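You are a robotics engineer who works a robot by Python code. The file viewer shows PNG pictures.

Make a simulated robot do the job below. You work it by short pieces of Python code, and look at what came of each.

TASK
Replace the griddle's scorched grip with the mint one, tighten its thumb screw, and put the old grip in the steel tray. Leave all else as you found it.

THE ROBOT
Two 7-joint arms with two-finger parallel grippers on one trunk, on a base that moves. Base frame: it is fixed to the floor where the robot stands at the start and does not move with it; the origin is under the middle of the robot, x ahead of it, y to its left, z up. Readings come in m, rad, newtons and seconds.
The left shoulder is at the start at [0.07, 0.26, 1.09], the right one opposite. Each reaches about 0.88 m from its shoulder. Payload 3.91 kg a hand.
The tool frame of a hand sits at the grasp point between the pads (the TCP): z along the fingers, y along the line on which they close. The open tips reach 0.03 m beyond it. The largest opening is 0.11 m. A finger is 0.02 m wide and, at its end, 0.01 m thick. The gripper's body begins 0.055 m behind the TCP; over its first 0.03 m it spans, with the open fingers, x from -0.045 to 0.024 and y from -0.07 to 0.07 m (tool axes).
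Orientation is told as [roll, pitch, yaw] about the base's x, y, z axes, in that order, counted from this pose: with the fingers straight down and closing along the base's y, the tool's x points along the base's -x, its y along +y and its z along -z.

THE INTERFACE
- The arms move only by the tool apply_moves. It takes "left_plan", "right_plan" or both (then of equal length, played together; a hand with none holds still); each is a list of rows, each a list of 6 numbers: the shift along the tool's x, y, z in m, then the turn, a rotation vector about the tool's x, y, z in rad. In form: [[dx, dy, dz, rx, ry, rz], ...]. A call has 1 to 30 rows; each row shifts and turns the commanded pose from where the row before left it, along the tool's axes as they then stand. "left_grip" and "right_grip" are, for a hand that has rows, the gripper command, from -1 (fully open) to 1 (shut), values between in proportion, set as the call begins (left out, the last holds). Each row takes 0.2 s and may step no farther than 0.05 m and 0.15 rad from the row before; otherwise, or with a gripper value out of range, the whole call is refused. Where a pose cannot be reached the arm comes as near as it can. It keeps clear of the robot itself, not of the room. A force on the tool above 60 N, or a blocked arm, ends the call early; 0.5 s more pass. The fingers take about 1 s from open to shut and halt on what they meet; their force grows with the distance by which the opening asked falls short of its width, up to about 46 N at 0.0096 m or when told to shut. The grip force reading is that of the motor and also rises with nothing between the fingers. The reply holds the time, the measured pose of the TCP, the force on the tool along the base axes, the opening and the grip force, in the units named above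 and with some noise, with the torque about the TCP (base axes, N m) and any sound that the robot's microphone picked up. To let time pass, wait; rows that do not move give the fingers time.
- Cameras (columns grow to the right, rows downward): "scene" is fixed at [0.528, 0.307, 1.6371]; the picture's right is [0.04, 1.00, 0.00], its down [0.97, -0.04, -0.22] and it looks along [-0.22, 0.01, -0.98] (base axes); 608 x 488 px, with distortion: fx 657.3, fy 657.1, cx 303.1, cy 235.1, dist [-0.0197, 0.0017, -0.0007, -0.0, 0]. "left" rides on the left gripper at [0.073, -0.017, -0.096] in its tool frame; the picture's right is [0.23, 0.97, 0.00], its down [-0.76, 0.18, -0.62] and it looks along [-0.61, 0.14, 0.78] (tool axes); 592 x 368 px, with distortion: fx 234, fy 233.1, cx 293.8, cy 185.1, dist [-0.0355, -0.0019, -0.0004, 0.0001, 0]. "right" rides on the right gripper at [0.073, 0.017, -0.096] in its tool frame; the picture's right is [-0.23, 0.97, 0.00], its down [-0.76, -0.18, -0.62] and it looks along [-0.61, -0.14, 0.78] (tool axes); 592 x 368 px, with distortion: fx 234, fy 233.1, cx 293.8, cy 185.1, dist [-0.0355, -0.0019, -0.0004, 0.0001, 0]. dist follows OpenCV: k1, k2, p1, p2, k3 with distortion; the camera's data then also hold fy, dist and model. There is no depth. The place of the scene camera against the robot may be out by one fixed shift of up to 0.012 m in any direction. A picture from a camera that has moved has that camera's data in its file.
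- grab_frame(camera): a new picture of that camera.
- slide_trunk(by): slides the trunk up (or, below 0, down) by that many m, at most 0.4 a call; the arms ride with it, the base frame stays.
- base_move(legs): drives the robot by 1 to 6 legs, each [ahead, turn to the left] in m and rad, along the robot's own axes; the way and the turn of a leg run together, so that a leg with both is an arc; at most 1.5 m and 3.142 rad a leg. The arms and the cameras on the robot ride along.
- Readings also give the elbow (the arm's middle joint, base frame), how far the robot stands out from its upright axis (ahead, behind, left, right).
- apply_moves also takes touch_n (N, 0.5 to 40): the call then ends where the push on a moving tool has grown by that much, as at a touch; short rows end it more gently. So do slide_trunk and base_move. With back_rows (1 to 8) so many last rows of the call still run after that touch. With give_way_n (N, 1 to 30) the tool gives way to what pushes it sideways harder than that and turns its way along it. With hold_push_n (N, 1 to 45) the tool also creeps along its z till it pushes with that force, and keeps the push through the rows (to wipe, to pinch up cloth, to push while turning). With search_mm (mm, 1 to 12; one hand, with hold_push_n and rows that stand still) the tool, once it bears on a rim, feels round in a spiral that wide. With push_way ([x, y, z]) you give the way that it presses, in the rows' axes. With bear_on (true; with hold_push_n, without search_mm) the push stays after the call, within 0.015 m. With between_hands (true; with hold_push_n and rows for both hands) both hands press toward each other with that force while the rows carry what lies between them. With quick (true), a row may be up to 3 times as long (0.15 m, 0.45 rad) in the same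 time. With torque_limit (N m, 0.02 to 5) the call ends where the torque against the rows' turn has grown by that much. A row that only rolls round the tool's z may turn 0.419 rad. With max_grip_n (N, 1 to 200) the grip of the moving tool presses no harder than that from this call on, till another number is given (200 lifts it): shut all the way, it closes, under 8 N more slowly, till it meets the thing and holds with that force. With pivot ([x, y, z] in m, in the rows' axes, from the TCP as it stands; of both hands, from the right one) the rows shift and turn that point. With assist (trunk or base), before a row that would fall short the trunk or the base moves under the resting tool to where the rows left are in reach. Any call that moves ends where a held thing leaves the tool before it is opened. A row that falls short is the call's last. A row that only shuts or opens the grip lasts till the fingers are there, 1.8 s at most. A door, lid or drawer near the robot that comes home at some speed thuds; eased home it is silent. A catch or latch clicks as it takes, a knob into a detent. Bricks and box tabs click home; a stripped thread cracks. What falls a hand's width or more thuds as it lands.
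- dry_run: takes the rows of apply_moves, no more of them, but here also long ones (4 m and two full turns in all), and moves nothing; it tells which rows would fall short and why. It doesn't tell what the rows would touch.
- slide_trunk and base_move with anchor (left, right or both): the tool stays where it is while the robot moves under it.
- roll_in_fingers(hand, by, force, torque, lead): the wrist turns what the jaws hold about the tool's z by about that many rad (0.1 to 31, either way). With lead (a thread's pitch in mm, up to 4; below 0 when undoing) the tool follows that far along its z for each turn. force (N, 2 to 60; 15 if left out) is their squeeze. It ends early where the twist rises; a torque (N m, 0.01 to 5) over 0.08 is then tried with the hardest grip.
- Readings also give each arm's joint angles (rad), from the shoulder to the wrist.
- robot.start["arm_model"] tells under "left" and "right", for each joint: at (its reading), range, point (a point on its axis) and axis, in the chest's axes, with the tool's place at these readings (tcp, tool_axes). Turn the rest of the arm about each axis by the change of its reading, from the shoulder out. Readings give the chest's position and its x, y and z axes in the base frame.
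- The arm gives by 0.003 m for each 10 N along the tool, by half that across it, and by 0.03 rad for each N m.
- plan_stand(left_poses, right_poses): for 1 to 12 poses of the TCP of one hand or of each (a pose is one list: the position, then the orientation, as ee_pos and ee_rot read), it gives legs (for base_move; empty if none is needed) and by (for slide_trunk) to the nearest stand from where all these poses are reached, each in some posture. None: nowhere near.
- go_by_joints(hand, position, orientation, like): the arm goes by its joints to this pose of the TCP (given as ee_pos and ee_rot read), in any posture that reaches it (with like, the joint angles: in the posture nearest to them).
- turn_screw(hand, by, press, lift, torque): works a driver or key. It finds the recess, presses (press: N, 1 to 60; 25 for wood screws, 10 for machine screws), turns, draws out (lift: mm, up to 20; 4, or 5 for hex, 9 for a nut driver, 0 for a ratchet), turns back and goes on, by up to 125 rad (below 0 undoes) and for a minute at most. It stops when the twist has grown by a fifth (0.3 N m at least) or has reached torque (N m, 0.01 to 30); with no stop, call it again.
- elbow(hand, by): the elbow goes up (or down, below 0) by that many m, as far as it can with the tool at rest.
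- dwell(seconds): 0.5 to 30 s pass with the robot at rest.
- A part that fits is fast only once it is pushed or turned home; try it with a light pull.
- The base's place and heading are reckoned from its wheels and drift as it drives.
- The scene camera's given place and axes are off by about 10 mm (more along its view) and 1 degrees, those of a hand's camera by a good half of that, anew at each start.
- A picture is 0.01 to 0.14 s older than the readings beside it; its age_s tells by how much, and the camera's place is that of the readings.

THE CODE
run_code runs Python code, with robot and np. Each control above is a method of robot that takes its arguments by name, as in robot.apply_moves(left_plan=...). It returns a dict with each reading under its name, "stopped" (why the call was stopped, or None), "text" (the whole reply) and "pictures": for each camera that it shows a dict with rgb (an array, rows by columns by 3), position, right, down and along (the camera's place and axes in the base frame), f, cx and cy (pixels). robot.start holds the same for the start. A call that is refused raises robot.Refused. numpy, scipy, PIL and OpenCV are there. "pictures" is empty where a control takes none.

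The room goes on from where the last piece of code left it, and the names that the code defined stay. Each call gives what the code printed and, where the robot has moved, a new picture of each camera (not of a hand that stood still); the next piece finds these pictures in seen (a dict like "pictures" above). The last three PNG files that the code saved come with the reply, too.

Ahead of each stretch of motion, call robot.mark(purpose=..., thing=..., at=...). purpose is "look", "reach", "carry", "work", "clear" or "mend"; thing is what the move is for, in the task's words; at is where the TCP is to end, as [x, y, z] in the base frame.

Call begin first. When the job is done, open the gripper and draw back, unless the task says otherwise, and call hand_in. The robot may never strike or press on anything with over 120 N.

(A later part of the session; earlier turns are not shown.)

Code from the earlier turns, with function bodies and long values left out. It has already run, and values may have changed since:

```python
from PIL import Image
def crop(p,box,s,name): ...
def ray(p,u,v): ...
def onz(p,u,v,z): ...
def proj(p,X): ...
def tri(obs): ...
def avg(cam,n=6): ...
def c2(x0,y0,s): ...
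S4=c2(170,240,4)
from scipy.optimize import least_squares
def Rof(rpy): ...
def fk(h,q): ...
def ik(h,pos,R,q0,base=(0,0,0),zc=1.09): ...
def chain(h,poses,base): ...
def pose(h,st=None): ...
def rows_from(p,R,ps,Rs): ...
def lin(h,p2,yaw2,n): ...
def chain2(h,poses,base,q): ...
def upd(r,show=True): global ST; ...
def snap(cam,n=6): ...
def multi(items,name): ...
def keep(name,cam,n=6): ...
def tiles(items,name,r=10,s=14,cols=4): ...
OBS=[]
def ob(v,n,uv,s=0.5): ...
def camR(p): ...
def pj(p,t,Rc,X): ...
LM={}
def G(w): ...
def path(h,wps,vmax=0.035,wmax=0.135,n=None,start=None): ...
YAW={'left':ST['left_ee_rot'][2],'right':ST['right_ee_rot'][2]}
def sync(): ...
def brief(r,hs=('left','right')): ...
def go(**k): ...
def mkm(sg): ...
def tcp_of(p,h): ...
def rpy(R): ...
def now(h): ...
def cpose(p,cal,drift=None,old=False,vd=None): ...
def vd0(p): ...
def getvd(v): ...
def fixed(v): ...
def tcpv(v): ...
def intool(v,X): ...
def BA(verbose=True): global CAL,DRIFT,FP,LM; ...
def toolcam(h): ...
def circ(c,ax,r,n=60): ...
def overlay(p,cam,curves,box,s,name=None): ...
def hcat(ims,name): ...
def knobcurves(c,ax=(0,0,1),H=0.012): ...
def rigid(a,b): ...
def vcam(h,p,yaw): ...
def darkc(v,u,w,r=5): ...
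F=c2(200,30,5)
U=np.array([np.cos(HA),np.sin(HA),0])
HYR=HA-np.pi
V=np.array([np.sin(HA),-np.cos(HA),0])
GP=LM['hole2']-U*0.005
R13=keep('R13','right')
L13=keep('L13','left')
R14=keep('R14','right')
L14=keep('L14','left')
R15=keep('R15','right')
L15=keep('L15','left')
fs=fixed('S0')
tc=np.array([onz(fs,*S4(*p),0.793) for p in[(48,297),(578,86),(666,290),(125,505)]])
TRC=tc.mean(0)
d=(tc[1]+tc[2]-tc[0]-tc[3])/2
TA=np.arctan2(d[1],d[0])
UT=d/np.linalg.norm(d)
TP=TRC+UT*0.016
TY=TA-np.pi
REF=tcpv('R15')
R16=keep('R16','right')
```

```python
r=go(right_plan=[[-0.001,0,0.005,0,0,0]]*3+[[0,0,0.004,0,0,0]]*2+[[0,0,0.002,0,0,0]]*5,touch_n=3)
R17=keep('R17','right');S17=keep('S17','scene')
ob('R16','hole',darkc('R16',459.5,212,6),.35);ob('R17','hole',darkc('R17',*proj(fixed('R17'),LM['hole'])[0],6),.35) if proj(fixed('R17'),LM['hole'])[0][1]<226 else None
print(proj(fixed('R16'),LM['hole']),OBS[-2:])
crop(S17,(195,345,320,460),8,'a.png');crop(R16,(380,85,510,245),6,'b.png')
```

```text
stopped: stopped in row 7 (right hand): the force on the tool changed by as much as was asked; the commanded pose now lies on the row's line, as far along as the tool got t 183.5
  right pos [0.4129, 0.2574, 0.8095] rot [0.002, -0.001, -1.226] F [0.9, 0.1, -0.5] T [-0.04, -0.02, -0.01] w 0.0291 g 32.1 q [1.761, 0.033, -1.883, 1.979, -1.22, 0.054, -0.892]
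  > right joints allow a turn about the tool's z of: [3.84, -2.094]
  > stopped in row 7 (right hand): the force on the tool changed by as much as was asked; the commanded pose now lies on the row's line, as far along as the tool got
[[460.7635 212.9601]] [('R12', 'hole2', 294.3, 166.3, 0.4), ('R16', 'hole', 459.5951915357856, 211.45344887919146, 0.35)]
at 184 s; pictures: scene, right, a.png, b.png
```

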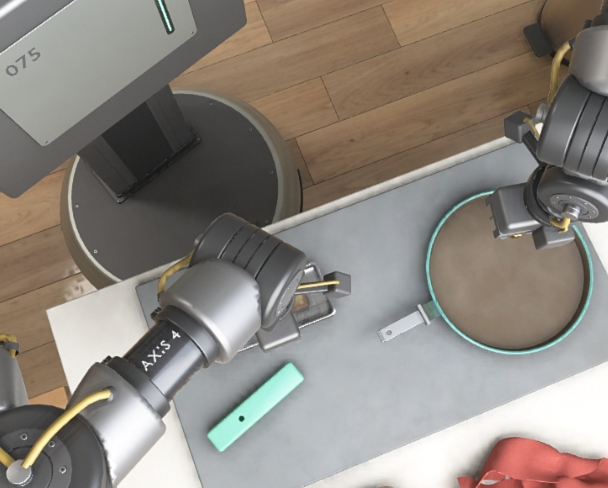

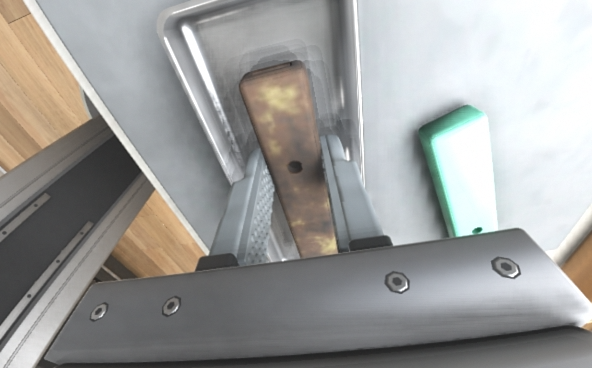

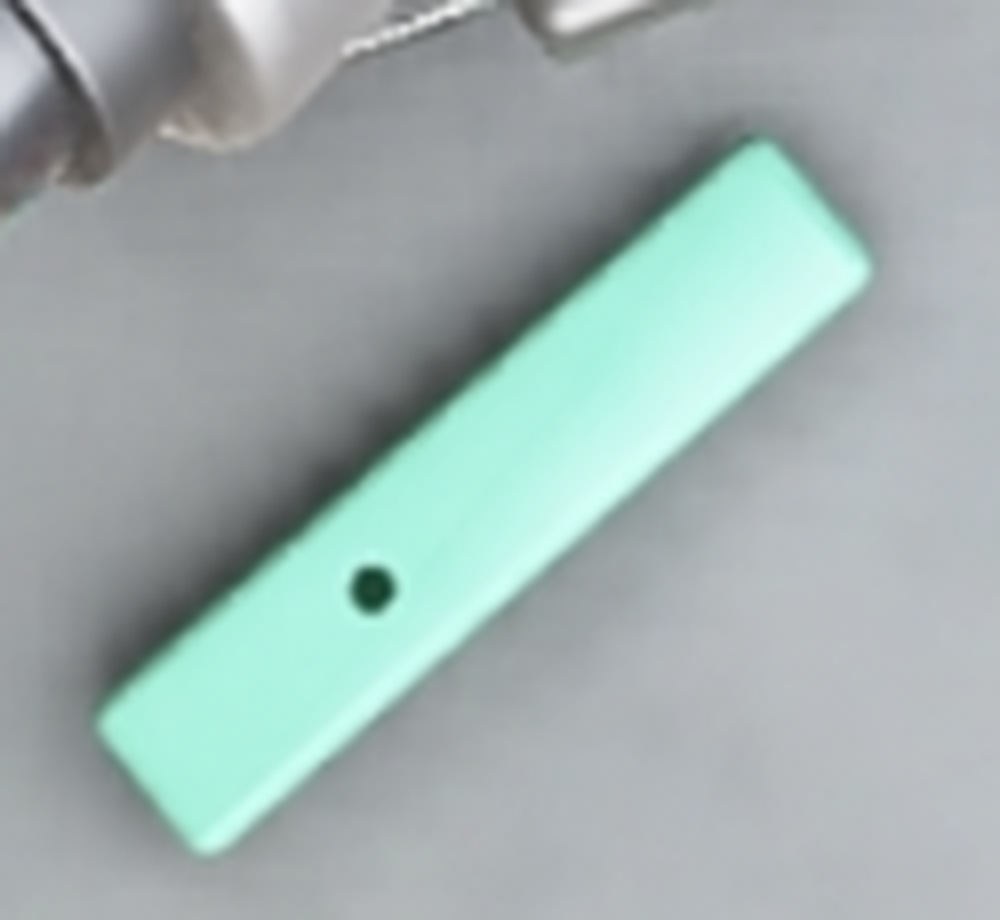

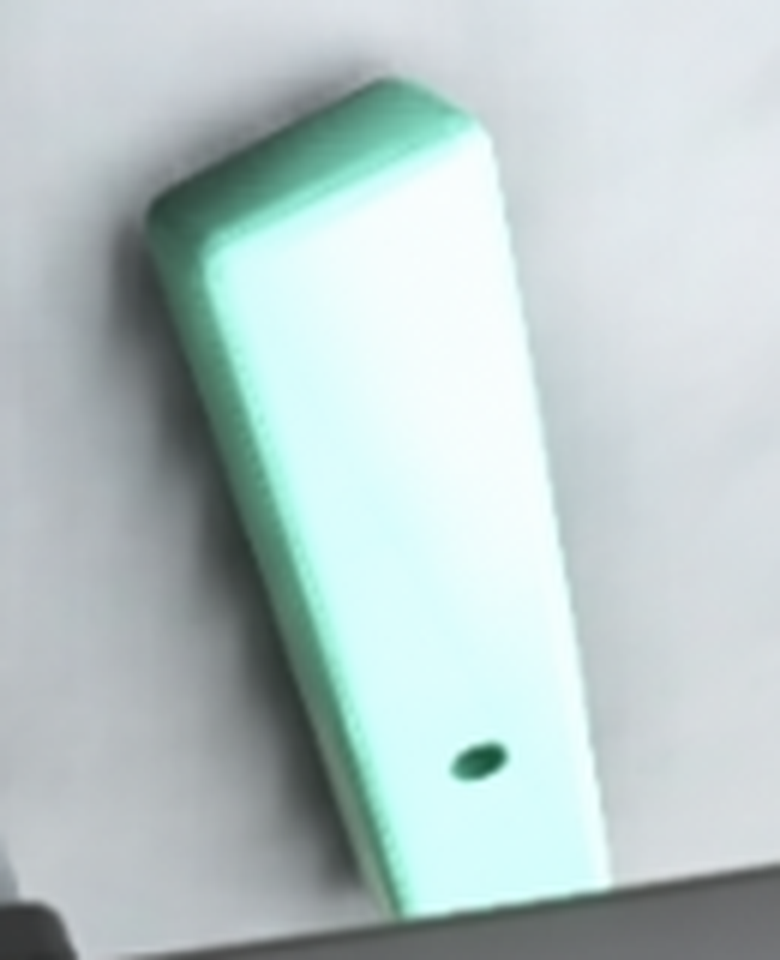

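```python
Q=c2(195,345,8);fs=fixed('S17')
e=[onz(fs,*Q(*p),0.787) for p in[(98,722),(762,134),(208,860),(877,270)]]
d=(e[0]+e[2]-e[1]-e[3]);MA=np.arctan2(d[1],d[0]);UM=np.array([np.cos(MA),np.sin(MA),0]);print(np.degrees(MA))
MP=LM['hole']-UM*0.005;MY=MA-np.pi;print(MP,MY)
robot.mark(purpose='clear',thing='scorched grip',at=[0.413,0.257,0.85])
r=go(right_plan=[[0]*6],right_grip=G(0.042))
R18=keep('R18','right')
p,R=pose('right')
robot.mark(purpose='reach',thing='mint grip',at=[MP[0],MP[1],0.803])
rp=path('right',[[p[0],p[1],0.845,YAW['right']-0.02],[p[0]+0.02,p[1]-0.005,0.875,YAW['right']-0.5],[MP[0]-0.02,MP[1]+0.005,0.875,MY+0.6],[MP[0],MP[1],0.848,MY]],vmax=0.02,wmax=0.142)
print(len(rp),robot.dry_run(right_plan=rp)['text'])
r=go(right_plan=rp)
R19=keep('R19','right');S19=keep('S19','scene')
crop(R19,(200,30,400,240),5,'a.png')
```

```text
-50.71562665529942
[0.5448 0.2239 0.7902] -4.026747320936967
stopped: None t 184.3
  right pos [0.4117, 0.2574, 0.8076] rot [0.002, -0.003, -1.226] F [-0.2, 0.2, 0.6] T [-0.02, 0.01, 0.04] w 0.0415 g 0.0 q [1.761, 0.035, -1.883, 1.981, -1.22, 0.054, -0.89]
  > right joints allow a turn about the tool's z of: [3.84, -2.094]
23 every row is in reach
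stopped: None t 189.4
  right pos [0.5453, 0.2239, 0.8495] rot [0.0, -0.002, 2.257] F [0.1, -0.5, -0.9] T [0.01, -0.04, -0.01] w 0.0415 g 0.0 q [1.868, 0.323, -1.941, 1.89, -1.223, 0.183, 1.532]
  > right joints allow a turn about the tool's z of: [1.396, -4.712]
at 189 s; pictures: scene, right, a.png
```

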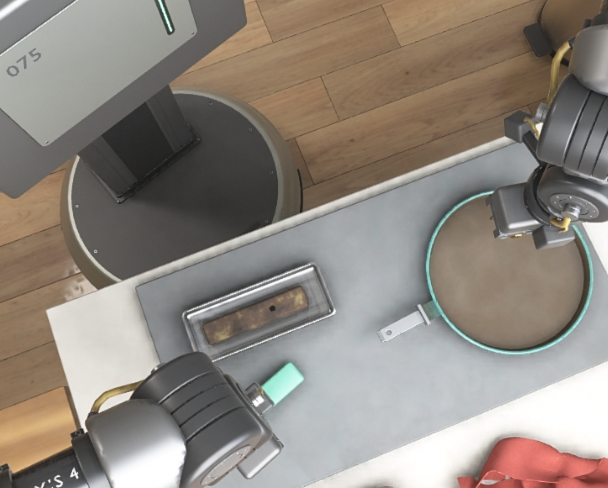

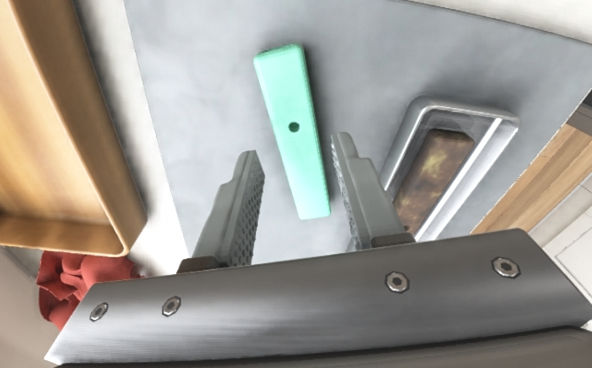

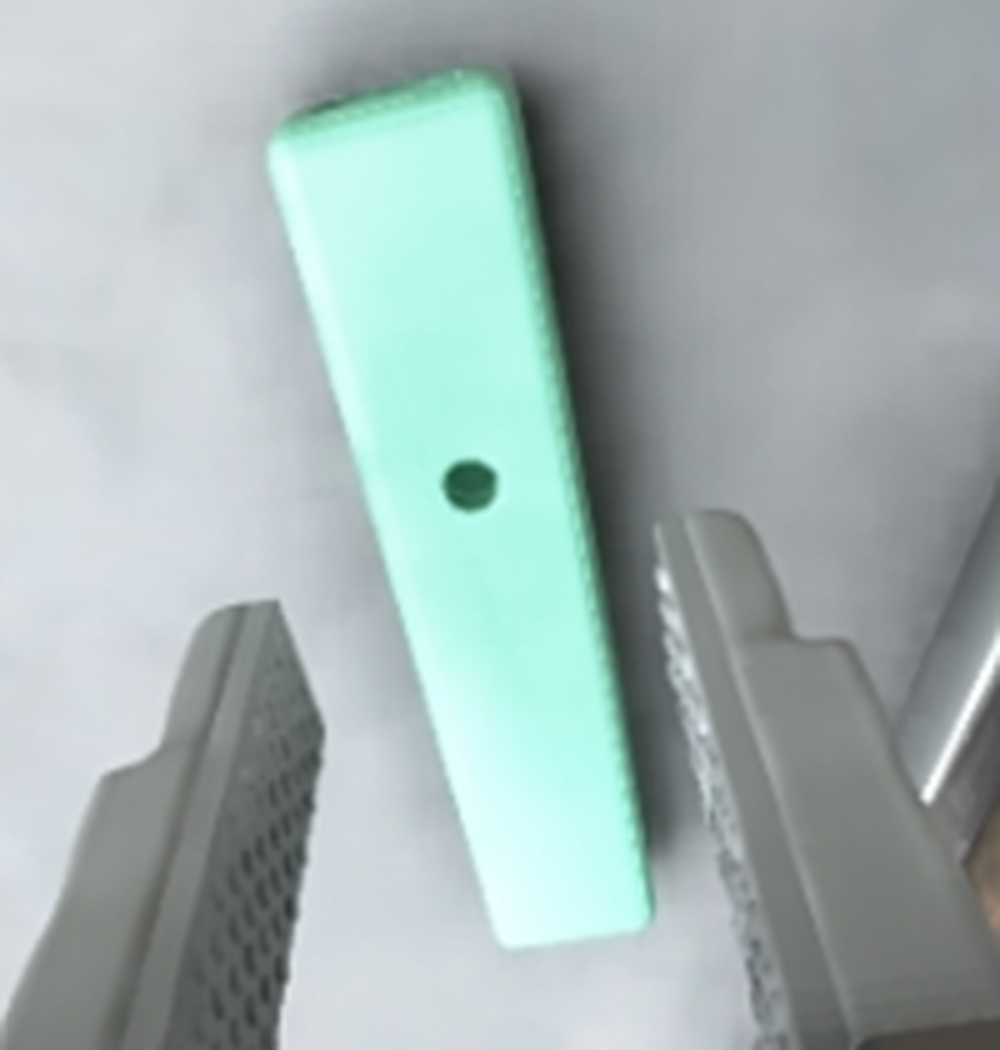

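```python
ob('R19','hole',F(470,485),.35)
ob('R13','hole2',(294.5,166.3),.4)
L19=keep('L19','left')
BA()
fr=fixed('R19');z=LM['hole'][2]-.002
for a,b in[((269,160),(497,935)),((520,100),(654,910))]:
    A_,B_=onz(fr,*F(*a),z),onz(fr,*F(*b),z);d=A_-B_;print(np.degrees(np.arctan2(d[1],d[0])),intool('R19',A_),intool('R19',B_))
print(intool('R19',LM['hole']),tcpv('R19')[0],rpy(tcpv('R19')[1]))
print('old',intool('R13',LM['hole2']),tcpv('R13')[0],rpy(tcpv('R13')[1]))
```

```text
rms 0.48360216278197454 drift [-0.0004 -0.0001  0.0103] FP [0.0097 0.0299 0.0009]
left [-0.0045  0.0018 -0.0036 -0.0074  0.0104  0.0025]
right [-0.0015 -0.0029  0.0071 -0.0004  0.0035 -0.0064]
scene [-0.0012 -0.0098 -0.0014  0.0136 -0.0111 -0.0106]
colF2 [0.4404 0.4589 0.8193] +- [0.0004 0.0004 0.0012]
colN2 [0.4157 0.4473 0.8188] +- [0.0004 0.0004 0.0012]
collarF [0.4447 0.4556 0.8187] +- [0.0005 0.0004 0.0013]
collarN [0.4193 0.4464 0.8188] +- [0.0005 0.0004 0.0012]
hole [0.5482 0.2201 0.7895] +- [0.0005 0.0004 0.0012]
hole2 [0.449  0.408  0.8201] +- [0.0004 0.0004 0.0012]
knob [0.4482 0.4042 0.8327] +- [0.0005 0.0004 0.0012]
matFL [0.4747 0.7467 0.77  ] +- [0.0014 0.0029 0.0018]
matFR [0.6737 0.1828 0.77  ] +- [0.0022 0.0015 0.0017]
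matNL [0.1744 0.6397 0.77  ] +- [0.0012 0.0016 0.0017]
matNR [0.375 0.078 0.77 ] +- [0.0008 0.0008 0.0017]
tabNR [ 0.4003 -0.0467  0.7579] +- [0.001  0.0013 0.0023]
trayFL [0.4196 0.3429 0.7929] +- [0.0007 0.0007 0.0019]
  big ('L0', 'knob') [1.444  0.2854]
fing [-0.  -0.2  0.   0.1  0.1 -0.2  0.1  0.1  0.1  0.2 -0.3 -0.  -0.1  0.2  0.1 -0.3 -0.4 -0.2 -0.2  0.2  0.1  0.2 -0.  -0.  -0.1 -0.1]
-51.1609117860909 [ 0.0495 -0.0142  0.0617] [-0.0833 -0.0151  0.0621]
-51.42721407053676 [0.0491 0.0156 0.0617] [-0.0832  0.014   0.0621]
[ 0.0055 -0.0001  0.0598] [0.5448 0.2242 0.8493] [ 0.0002 -0.0025  2.256 ]
old [0.0042 0.0002 0.0131] [0.4506 0.4041 0.8333] [ 0.0025 -0.0035 -1.1307]
at 189 s; pictures: none, as the robot has not moved
```

```python
MA=np.radians(-51.3);UM=np.array([np.cos(MA),np.sin(MA),0]);MY=MA-np.pi
MP=LM['hole']-UM*0.0042;MP[2]+=0.0131
c,R=tcpv('R19')
r=go(right_plan=path('right',[[MP[0],MP[1],0.83,MY],[*MP,MY]],start=(c,R,YAW['right']),n=5))
r=go(right_plan=[[0]*6],right_grip=1,max_grip_n=35)
R20=keep('R20','right');print(tcpv('R20')[0],rpy(tcpv('R20')[1]))
multi([(R15,(220,40,380,260),4),(R20,(220,40,380,260),4)],'a.png')
print(darkc('R15',294.5,166.3,10),darkc('R20',294.5,166.3,10))
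```

```text
stopped: None t 190.8
  right pos [0.5454, 0.2253, 0.8015] rot [0.0, -0.003, 2.248] F [0.3, -0.2, 0.5] T [-0.02, -0.02, -0.04] w 0.0415 g 0.0 q [1.777, 0.307, -1.991, 1.855, -1.173, 0.091, 1.517]
  > right joints allow a turn about the tool's z of: [1.396, -4.538]
stopped: None t 191.9
  right pos [0.5454, 0.2254, 0.8015] rot [0.0, -0.001, 2.249] F [-0.5, -1.0, 0.9] T [-0.03, 0.0, 0.01] w 0.029 g 31.1 q [1.777, 0.307, -1.991, 1.854, -1.173, 0.091, 1.517]
  > right joints allow a turn about the tool's z of: [1.396, -4.538]
[0.5464 0.2252 0.8017] [-0.0002 -0.0015  2.249 ]
(np.float64(295.4324981472692), np.float64(166.4388182491902)) (np.float64(293.08296287278836), np.float64(166.04934208381067))
at 192 s; pictures: scene, right, a.png
```

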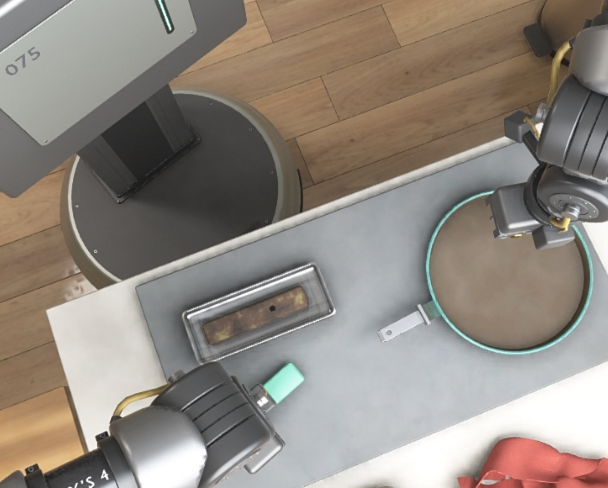

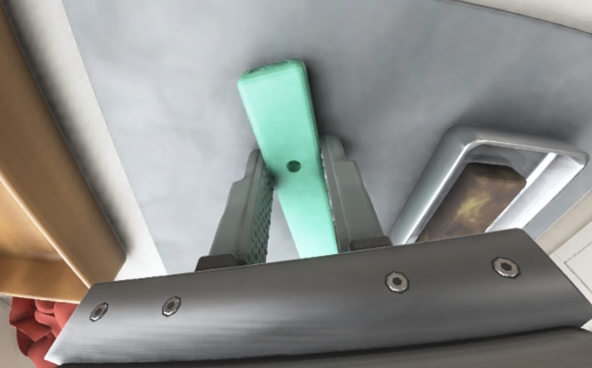

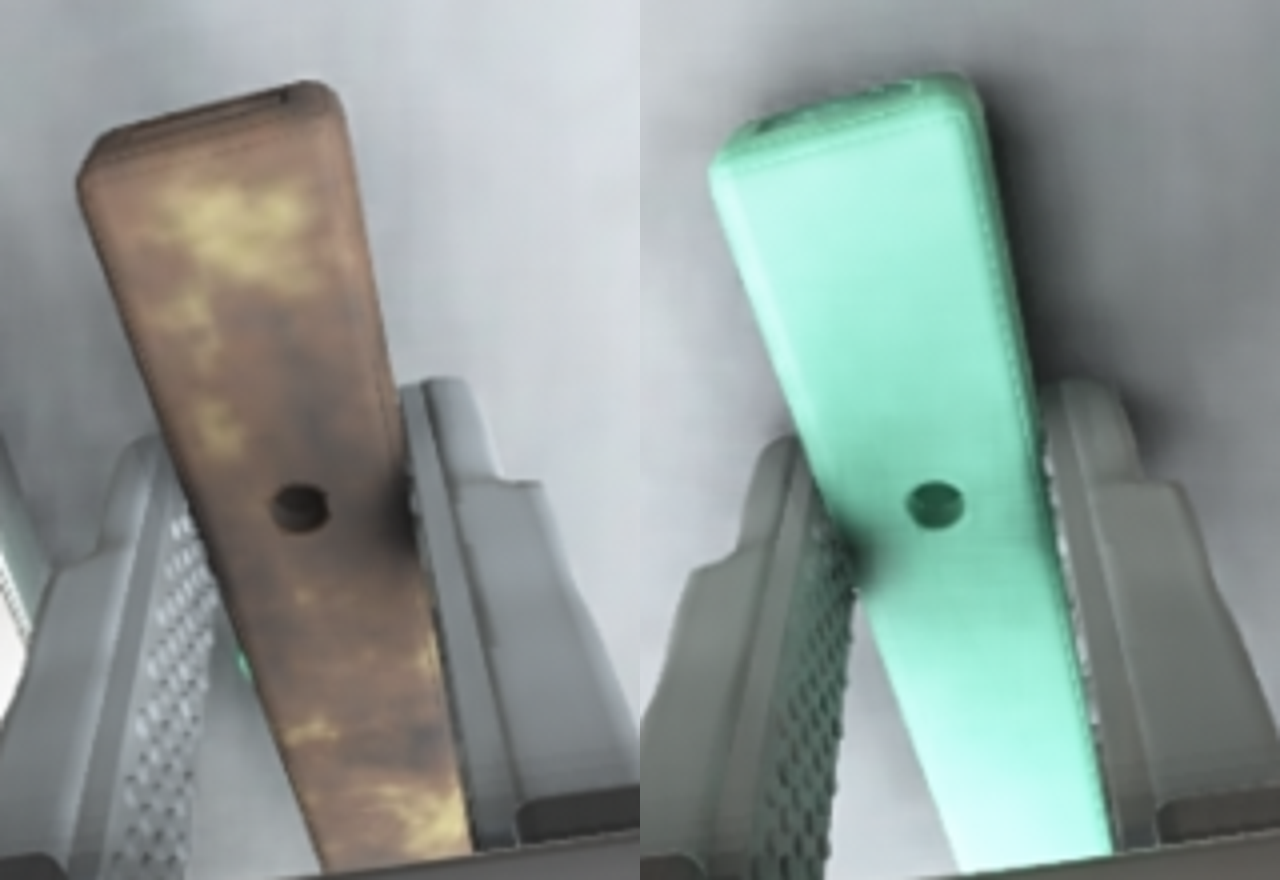

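```python
PRE=np.array([0.4807,0.3375,0.8325])-U*0.002
c,R=tcpv('R20')
robot.mark(purpose='carry',thing='mint grip',at=list(map(float,PRE)))
rp=path('right',[[c[0],c[1],0.825,MY+0.02],[c[0]-0.008,c[1]+0.01,0.855,MY+0.5],[PRE[0]+0.014,PRE[1]-0.028,0.852,HYR-0.4],[PRE[0]+0.003,PRE[1]-0.007,0.836,HYR-0.02],[*PRE,HYR]],vmax=0.018,wmax=0.142,start=(c,R,YAW['right']))
print(len(rp),robot.dry_run(right_plan=rp)['text'])
r=go(right_plan=rp)
R21=keep('R21','right');L21=keep('L21','left');print(tcpv('R21')[0],rpy(tcpv('R21')[1]))
multi([(R15,(220,0,340,190),5),(R21,(220,0,340,190),5)],'a.png')
o=Image.new('RGB',(1280,1120))
for i,p in enumerate((L15,L21)): o.paste(Image.fromarray(p['rgb']).crop((0,145,160,215)).resize((1280,560),Image.BICUBIC),(0,560*i))
o.save('b.png')
```

```text
24 every row is in reach
stopped: None t 197.1
  right pos [0.4815, 0.3333, 0.8339] rot [0.001, -0.003, -1.133] F [0.0, 0.4, -0.2] T [0.0, 0.0, 0.0] w 0.029 g 31.6 q [1.976, -0.094, -2.217, 1.614, -0.874, 0.375, -1.201]
  > right joints allow a turn about the tool's z of: [4.363, -1.92]
[0.4814 0.3334 0.8329] [ 0.     -0.0043 -1.1334]
at 197 s; pictures: scene, right, a.png, b.png
```

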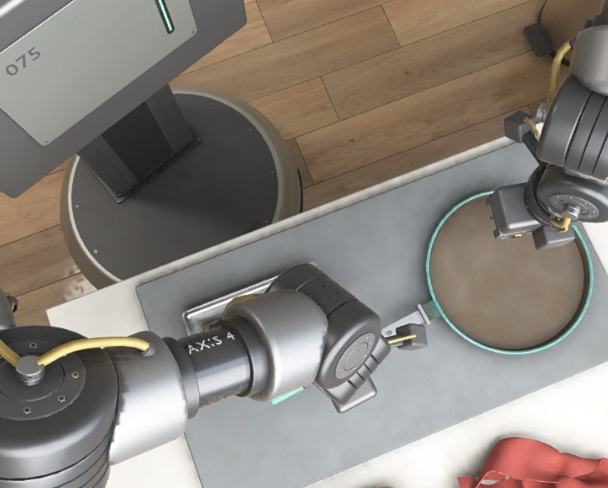

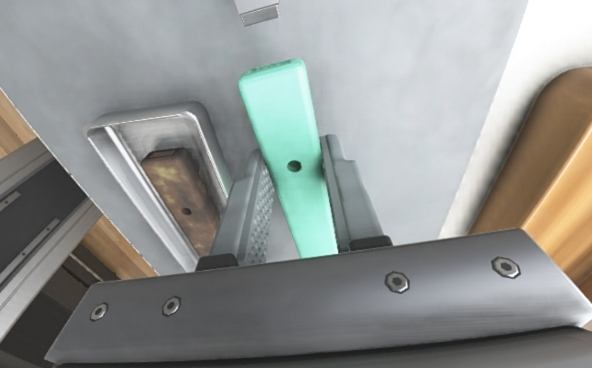

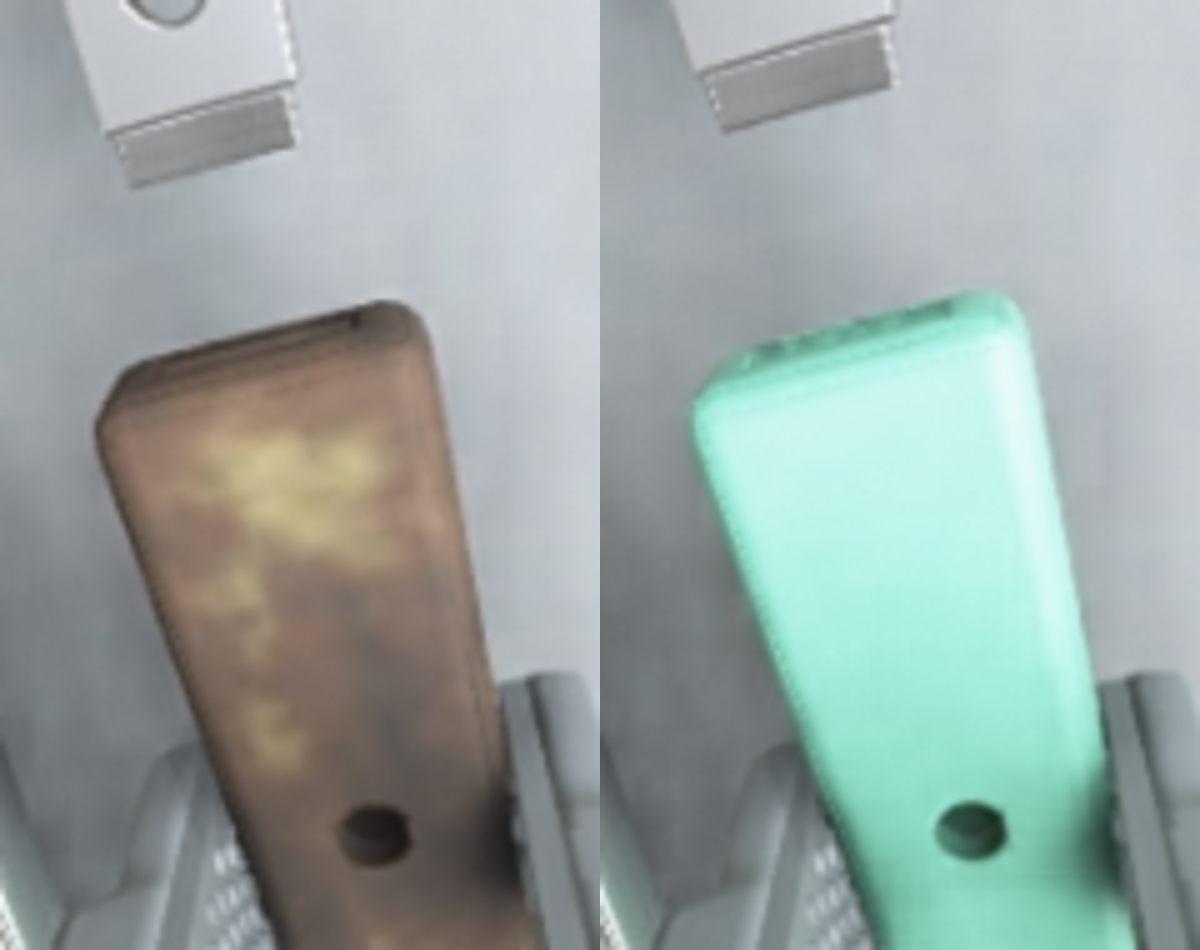

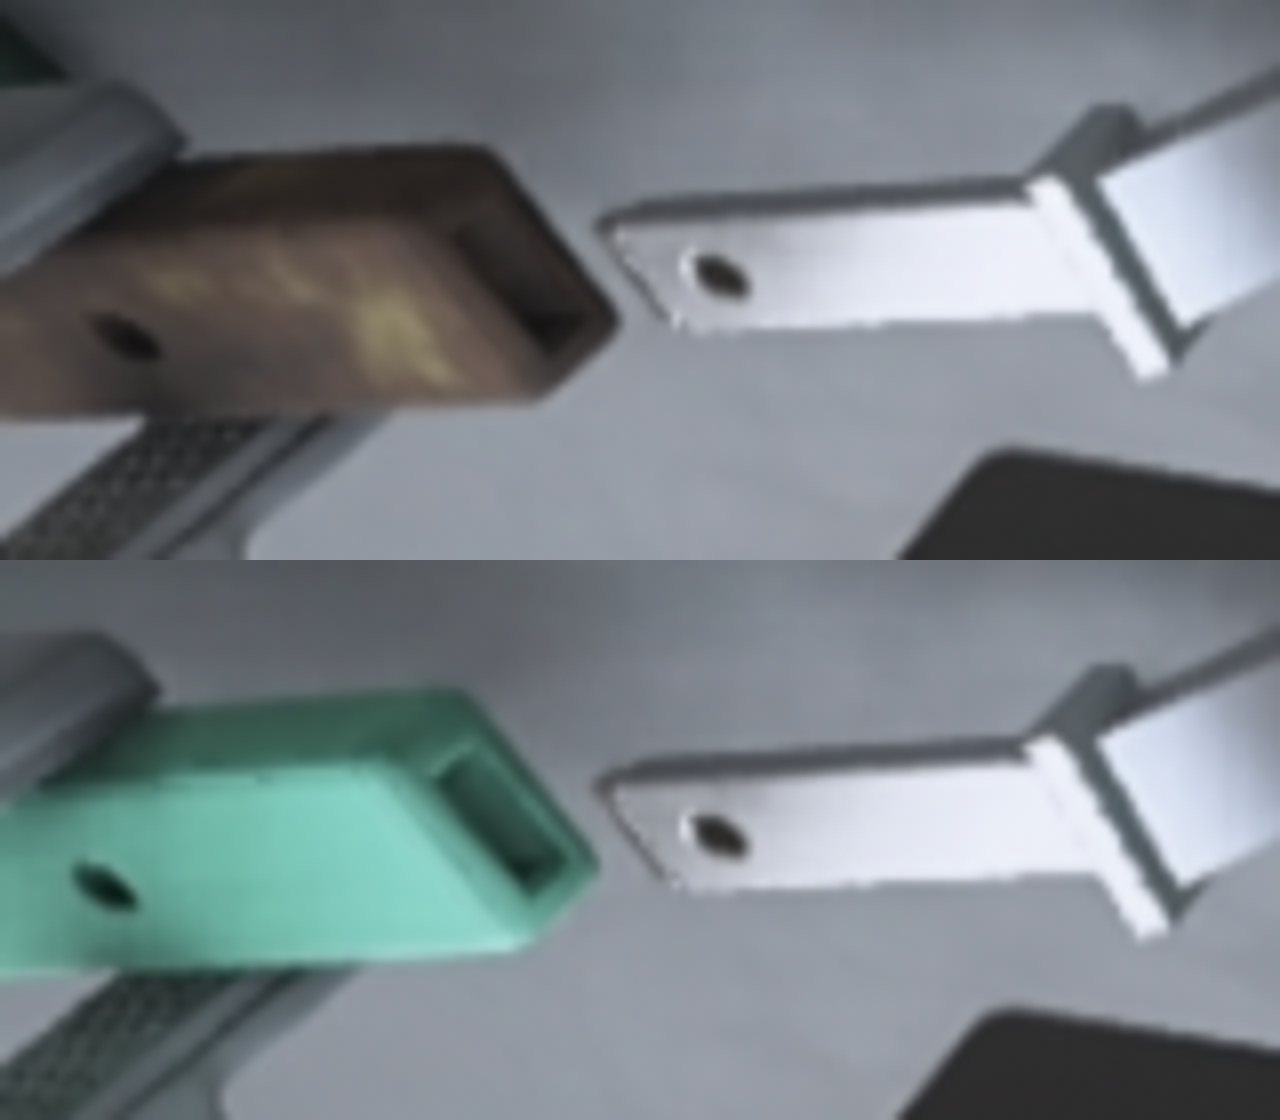

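```python
fl=fixed('L11');fr=fixed('R21')
def resid(Xtool_fn): pass
TCR=toolcam('right')
# tang tip in world from R15 / R21
tip15=[(220+132/5-.5,187/5-.5),(220+297/5-.5,147/5-.5)];tip21=[(220+124/5-.5,132/5-.5),(220+294/5-.5,88/5-.5)]
for nm,tp in(('R15',tip15),('R21',tip21)):
    zt=0.8105-tcpv(nm)[0][2]
    a=np.array([onz(TCR,*p,-zt) for p in tp]);print(nm,'tip in tool',a,a.mean(0))
for nm,uvs,z in(('old',[(220+97/5-.5,430/5-.5),(220+432/5-.5,345/5-.5)],.0151),('mint',[(220+93/5-.5,420/5-.5),(220+430/5-.5,335/5-.5)],.0141)):
    a=np.array([onz(TCR,*p,z) for p in uvs]);print(nm,a,a.mean(0))
# left camera: hole of the grip against the line of the seated hole
H2=LM['hole2'];base=np.array([85.5,183.4])-proj(fl,H2)[0]
for nm,uv,s in(('L14',darkc('L14',74,183.5,7),None),('L15',darkc('L15',15.4,186.7,7),None),('L21',darkc('L21',12.6,185.4,7),None)):
    for lat in(-0.001,0,0.001):
        f=lambda x:proj(fl,H2+U*x[0]+V*lat+[0,0,x[1]])[0]+base-uv
        print(nm,np.round(uv,1),'lat',lat,least_squares(f,[-0.05,0]).x)
```

```text
R15 tip in tool [[ 0.0645 -0.0068  0.0238]
 [ 0.0642  0.0072  0.0238]] [0.0644 0.0002 0.0238]
R21 tip in tool [[ 0.0684 -0.0059  0.0224]
 [ 0.0682  0.0081  0.0224]] [0.0683 0.0011 0.0224]
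old [[ 0.0487 -0.0141  0.0151]
 [ 0.0489  0.015   0.0151]] [0.0488 0.0005 0.0151]
mint [[ 0.0497 -0.0138  0.0141]
 [ 0.0499  0.015   0.0141]] [0.0498 0.0006 0.0141]
L14 [ 74.9 184.6] lat -0.001 [-0.0081  0.0024]
L14 [ 74.9 184.6] lat 0 [-0.0098  0.001 ]
L14 [ 74.9 184.6] lat 0.001 [-0.0116 -0.0003]
L15 [ 16.2 188.4] lat -0.001 [-0.0691  0.0036]
L15 [ 16.2 188.4] lat 0 [-0.0713  0.0023]
L15 [ 16.2 188.4] lat 0.001 [-0.0736  0.0009]
L21 [ 12.7 185.7] lat -0.001 [-0.0777 -0.001 ]
L21 [ 12.7 185.7] lat 0 [-0.0801 -0.0024]
L21 [ 12.7 185.7] lat 0.001 [-0.0824 -0.0038]
at 197 s; pictures: none, as the robot has not moved
```

```python
tiles([('L11',85.5,183.4),('L14',73.4,183.3),('L15',15.4,186.75),('L21',12.6,185.4)],'a.png')
for nm,uv,lat in(('L14',(73.4,183.3),0),('L15',(15.4,186.75),0.0003),('L21',(12.6,185.4),-0.0005)):
    f=lambda x:proj(fl,H2+U*x[0]+V*lat+[0,0,x[1]])[0]+base-uv
    print(nm,least_squares(f,[-0.05,0]).x)
```

```text
L14 [-0.0131 -0.0011]
L15 [-0.0757 -0.0009]
L21 [-0.0796 -0.0022]
at 197 s; pictures: a.png
```

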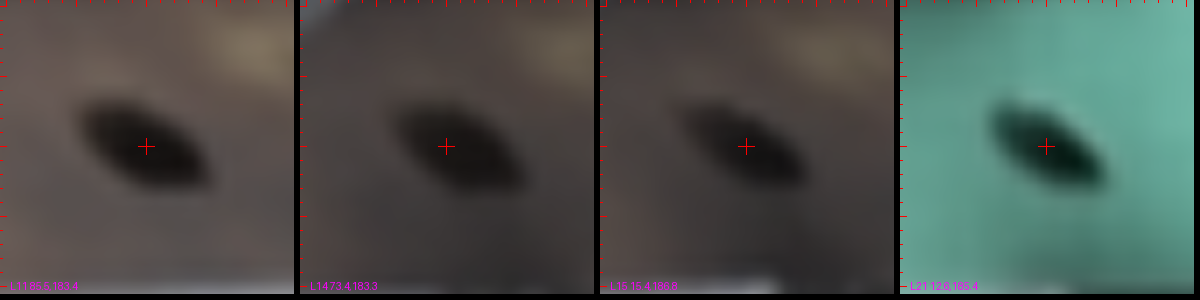

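```python
robot.mark(purpose='work',thing='mint grip',at=[0.4508,0.4035,0.833])
r=go(right_plan=[[0.005,0.0003,-0.0005,0,0,0],[0.005,0.0002,-0.0004,0,0,0]]+[[0.005,0,0,0,0,0]]*12+[[0.002,0,0,0,0,0]]*5,touch_n=3)
R22=keep('R22','right');L22=keep('L22','left');print(tcpv('R22')[0],rpy(tcpv('R22')[1]))
multi([(R13,(220,0,340,190),5),(R22,(220,0,340,190),5)],'a.png')
o=Image.new('RGB',(1280,1120))
for i,p in enumerate((L13,L22)): o.paste(Image.fromarray(p['rgb']).crop((30,145,190,215)).resize((1280,560),Image.BICUBIC),(0,560*i))
o.save('b.png')
```

```text
stopped: stopped in row 5 (right hand): the force on the tool changed by as much as was asked; the commanded pose now lies on the row's line, as far along as the tool got t 198.7
  right pos [0.4736, 0.3488, 0.8339] rot [0.001, -0.003, -1.134] F [-0.5, 0.0, -0.2] T [0.04, 0.01, -0.02] w 0.029 g 31.4 q [1.963, -0.134, -2.211, 1.557, -0.883, 0.398, -1.204]
  > right joints allow a turn about the tool's z of: [4.363, -1.92]
  > stopped in row 5 (right hand): the force on the tool changed by as much as was asked; the commanded pose now lies on the row's line, as far along as the tool got
[0.4736 0.3482 0.8332] [ 0.0001 -0.0036 -1.1351]
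at 199 s; pictures: scene, right, a.png, b.png
```

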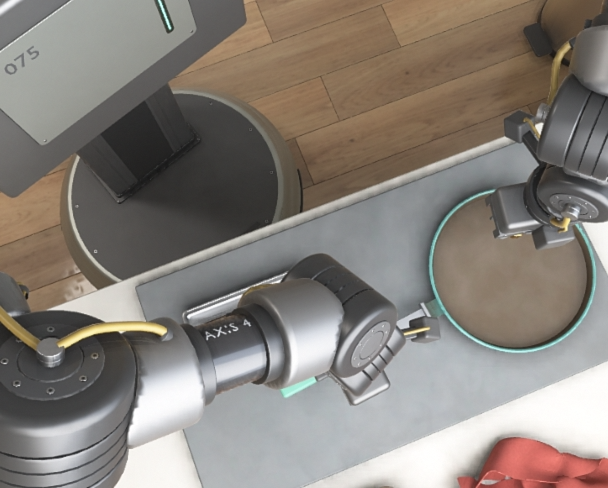

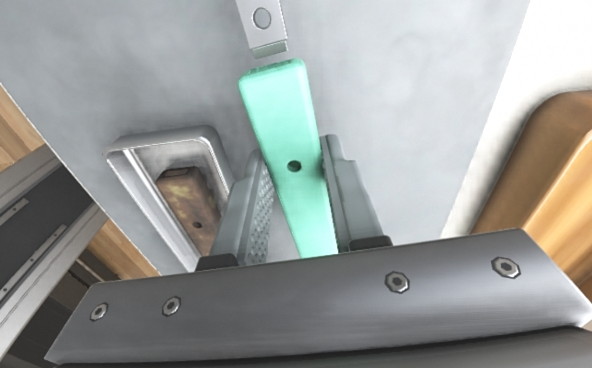

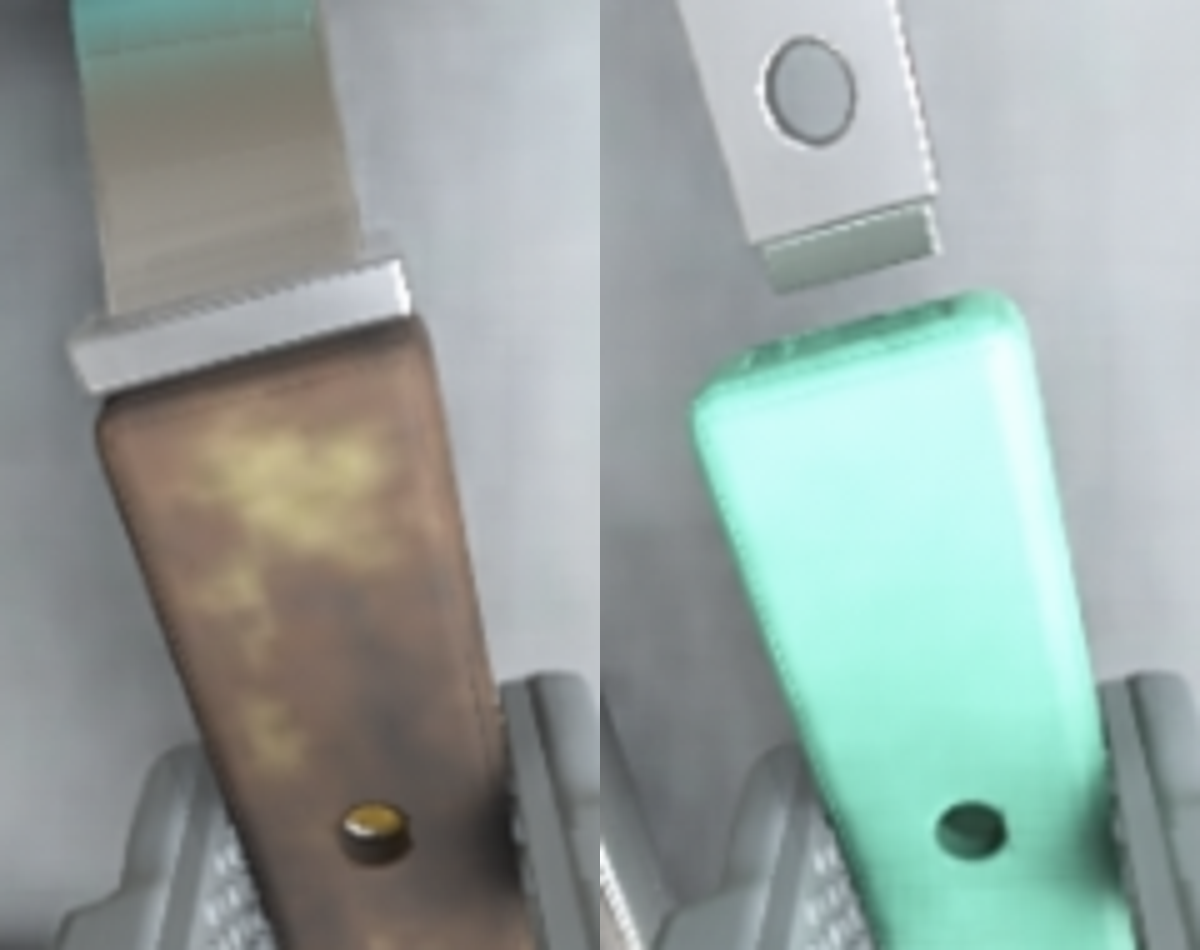

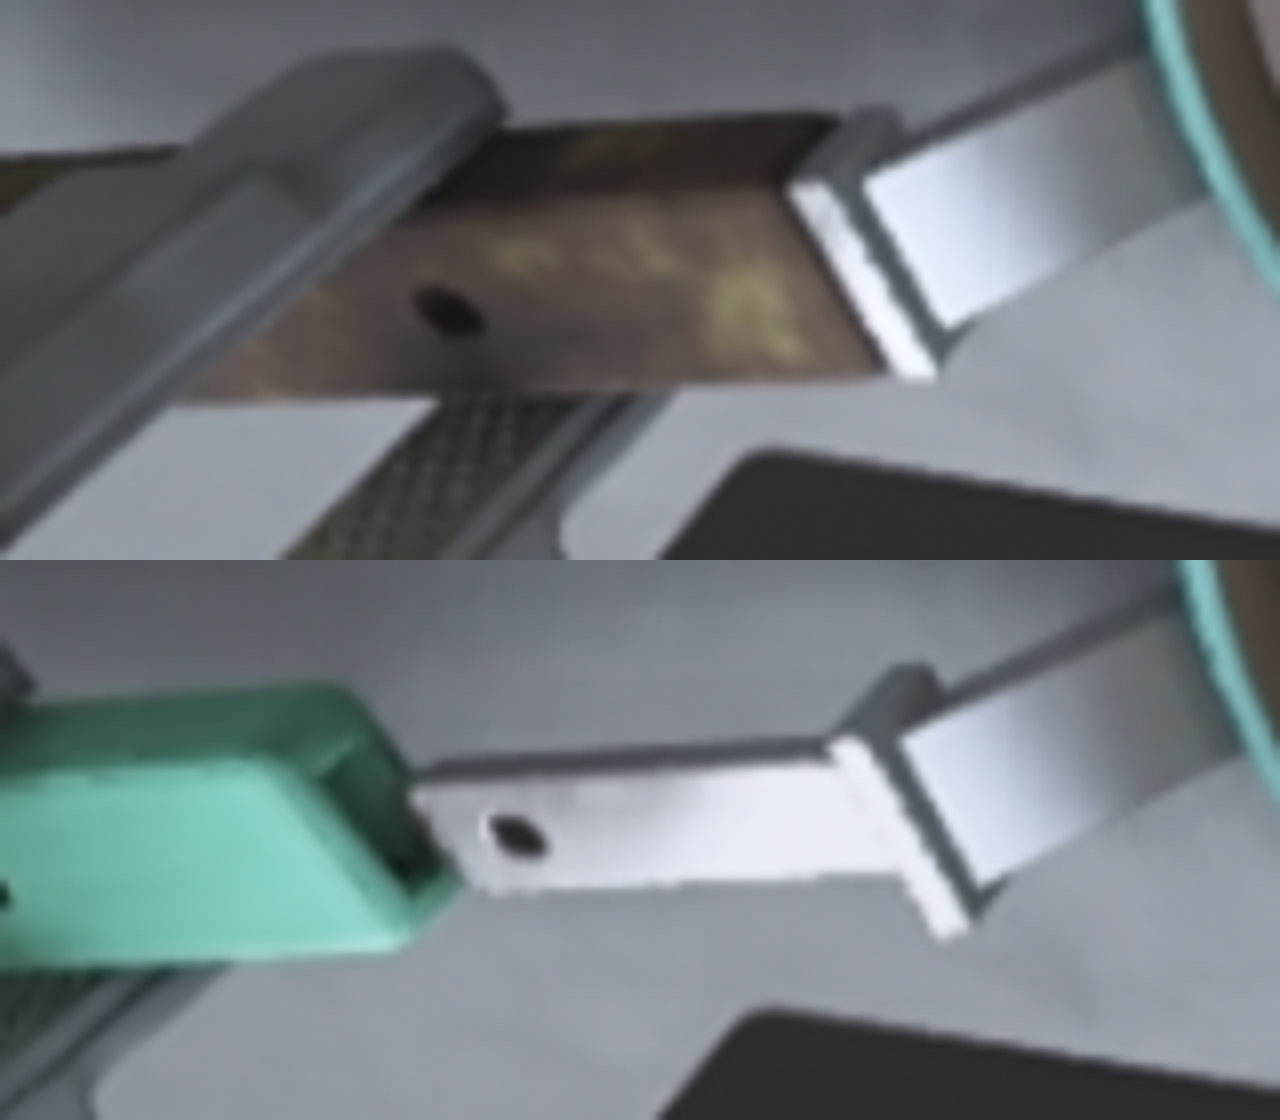

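```python
def cr(p,box,s): 
    im=Image.fromarray(p['rgb']).crop(box);return im.resize((im.width*s,im.height*s),Image.BICUBIC)
hcat([cr(R15,(232,15,312,95),8),cr(R22,(232,15,312,95),8)],'a.png')
hcat([cr(L15,(42,155,102,205),10),cr(L22,(55,155,115,205),10)],'b.png')
tip22=[(220+177/5-.5,294/5-.5),(220+341/5-.5,253/5-.5)]
for z in(0.021,0.023,0.025):
    a=np.array([onz(TCR,*p,z) for p in tip22]);print(a.mean(0),a[1]-a[0],'hole',onz(TCR,220+210/5-.5,91/5-.5,z-.002))
for nm,uvs,z in(('old slot',[(220+147/5-.5,368/5-.5),(220+360/5-.5,316/5-.5)],.023),):
    a=np.array([onz(TCR,*p,z) for p in uvs]);print(nm,a,a.mean(0))
```

```text
[0.0563 0.0019 0.021 ] [-0.0001  0.0142  0.    ] hole [0.0695 0.002  0.019 ]
[0.0561 0.0017 0.023 ] [-0.0001  0.0145  0.    ] hole [0.0695 0.0018 0.021 ]
[0.0558 0.0014 0.025 ] [-0.0001  0.0147  0.    ] hole [0.0695 0.0016 0.023 ]
old slot [[ 0.051  -0.01    0.023 ]
 [ 0.0509  0.0094  0.023 ]] [ 0.051  -0.0003  0.023 ]
at 199 s; pictures: a.png, b.png
```

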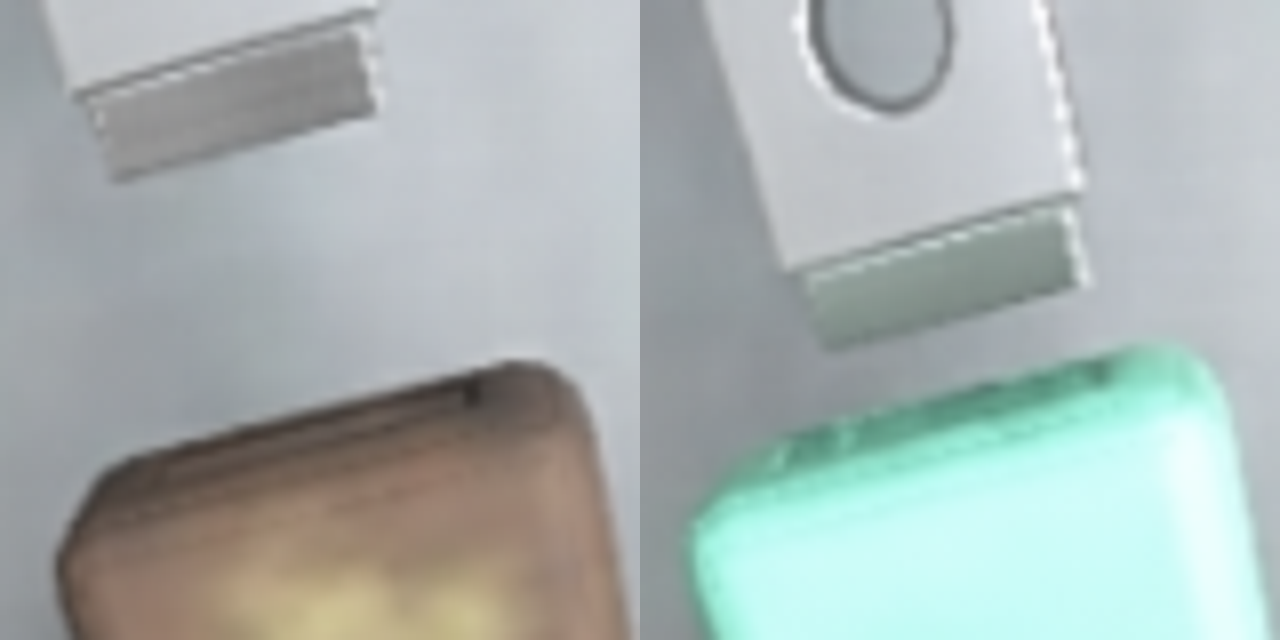

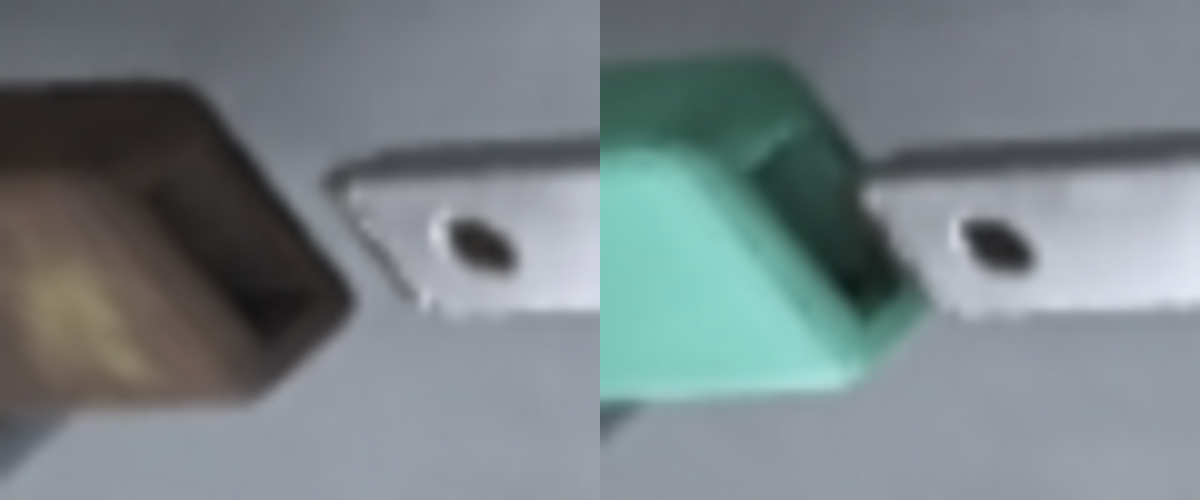

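```python
tipw=H2-U*0.011-[0,0,0.010];mouth=H2-U*0.0275-[0,0,0.010]
J=lambda X:np.stack([(proj(fl,X+d*0.001)[0]-proj(fl,X)[0]) for d in(U,V,np.array([0,0,1.]))],1)
print(J(tipw));print(J(mouth))
dt=np.linalg.solve(J(H2-[0,0,.008])[:,:2],[4.5,-0.1]);print('tang moved',dt)
Jm=J(mouth+U*0.007)
for lat in(-1.2,-1.5,-1.8):
    rem=np.array([12.7,-1.85])-Jm[:,1]*(lat+dt[1]);print(lat,np.linalg.solve(Jm[:,[0,2]],rem),'expected along',9.3+dt[0])
```

```text
[[ 0.9594  0.6308 -0.7151]
 [-0.0519  0.8401  0.6404]]
[[ 0.9358  0.6621 -0.7553]
 [-0.0513  0.8309  0.6382]]
tang moved [4.4941 0.1581]
-1.2 [13.8126 -0.4194] expected along 13.79406840101524
-1.5 [14.3589  0.0165] expected along 13.79406840101524
-1.8 [14.9052  0.4524] expected along 13.79406840101524
at 199 s; pictures: none, as the robot has not moved
```

```python
robot.mark(purpose='mend',thing='mint grip',at=[0.4740,0.3515,0.8338])
r=go(right_plan=[[0.001,0.0015,-0.0005,0,0,0],[0.0015,0,0,0,0,0]])
R23=keep('R23','right');L23=keep('L23','left');print(tcpv('R23')[0],rpy(tcpv('R23')[1]))
hcat([cr(R22,(232,5,312,95),8),cr(R23,(232,5,312,95),8)],'a.png')
hcat([cr(L22,(55,155,115,205),10),cr(L23,(55,155,115,205),10)],'b.png')
```

```text
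stopped: None t 199.3
  right pos [0.4762, 0.3524, 0.8341] rot [0.001, -0.003, -1.134] F [-0.5, 0.2, -1.1] T [0.01, 0.02, 0.0] w 0.029 g 31.9 q [1.962, -0.14, -2.213, 1.543, -0.883, 0.407, -1.211]
  > right joints allow a turn about the tool's z of: [4.363, -1.92]
[0.4755 0.3521 0.8339] [ 0.0003 -0.0031 -1.135 ]
at 199 s; pictures: scene, right, a.png, b.png
```

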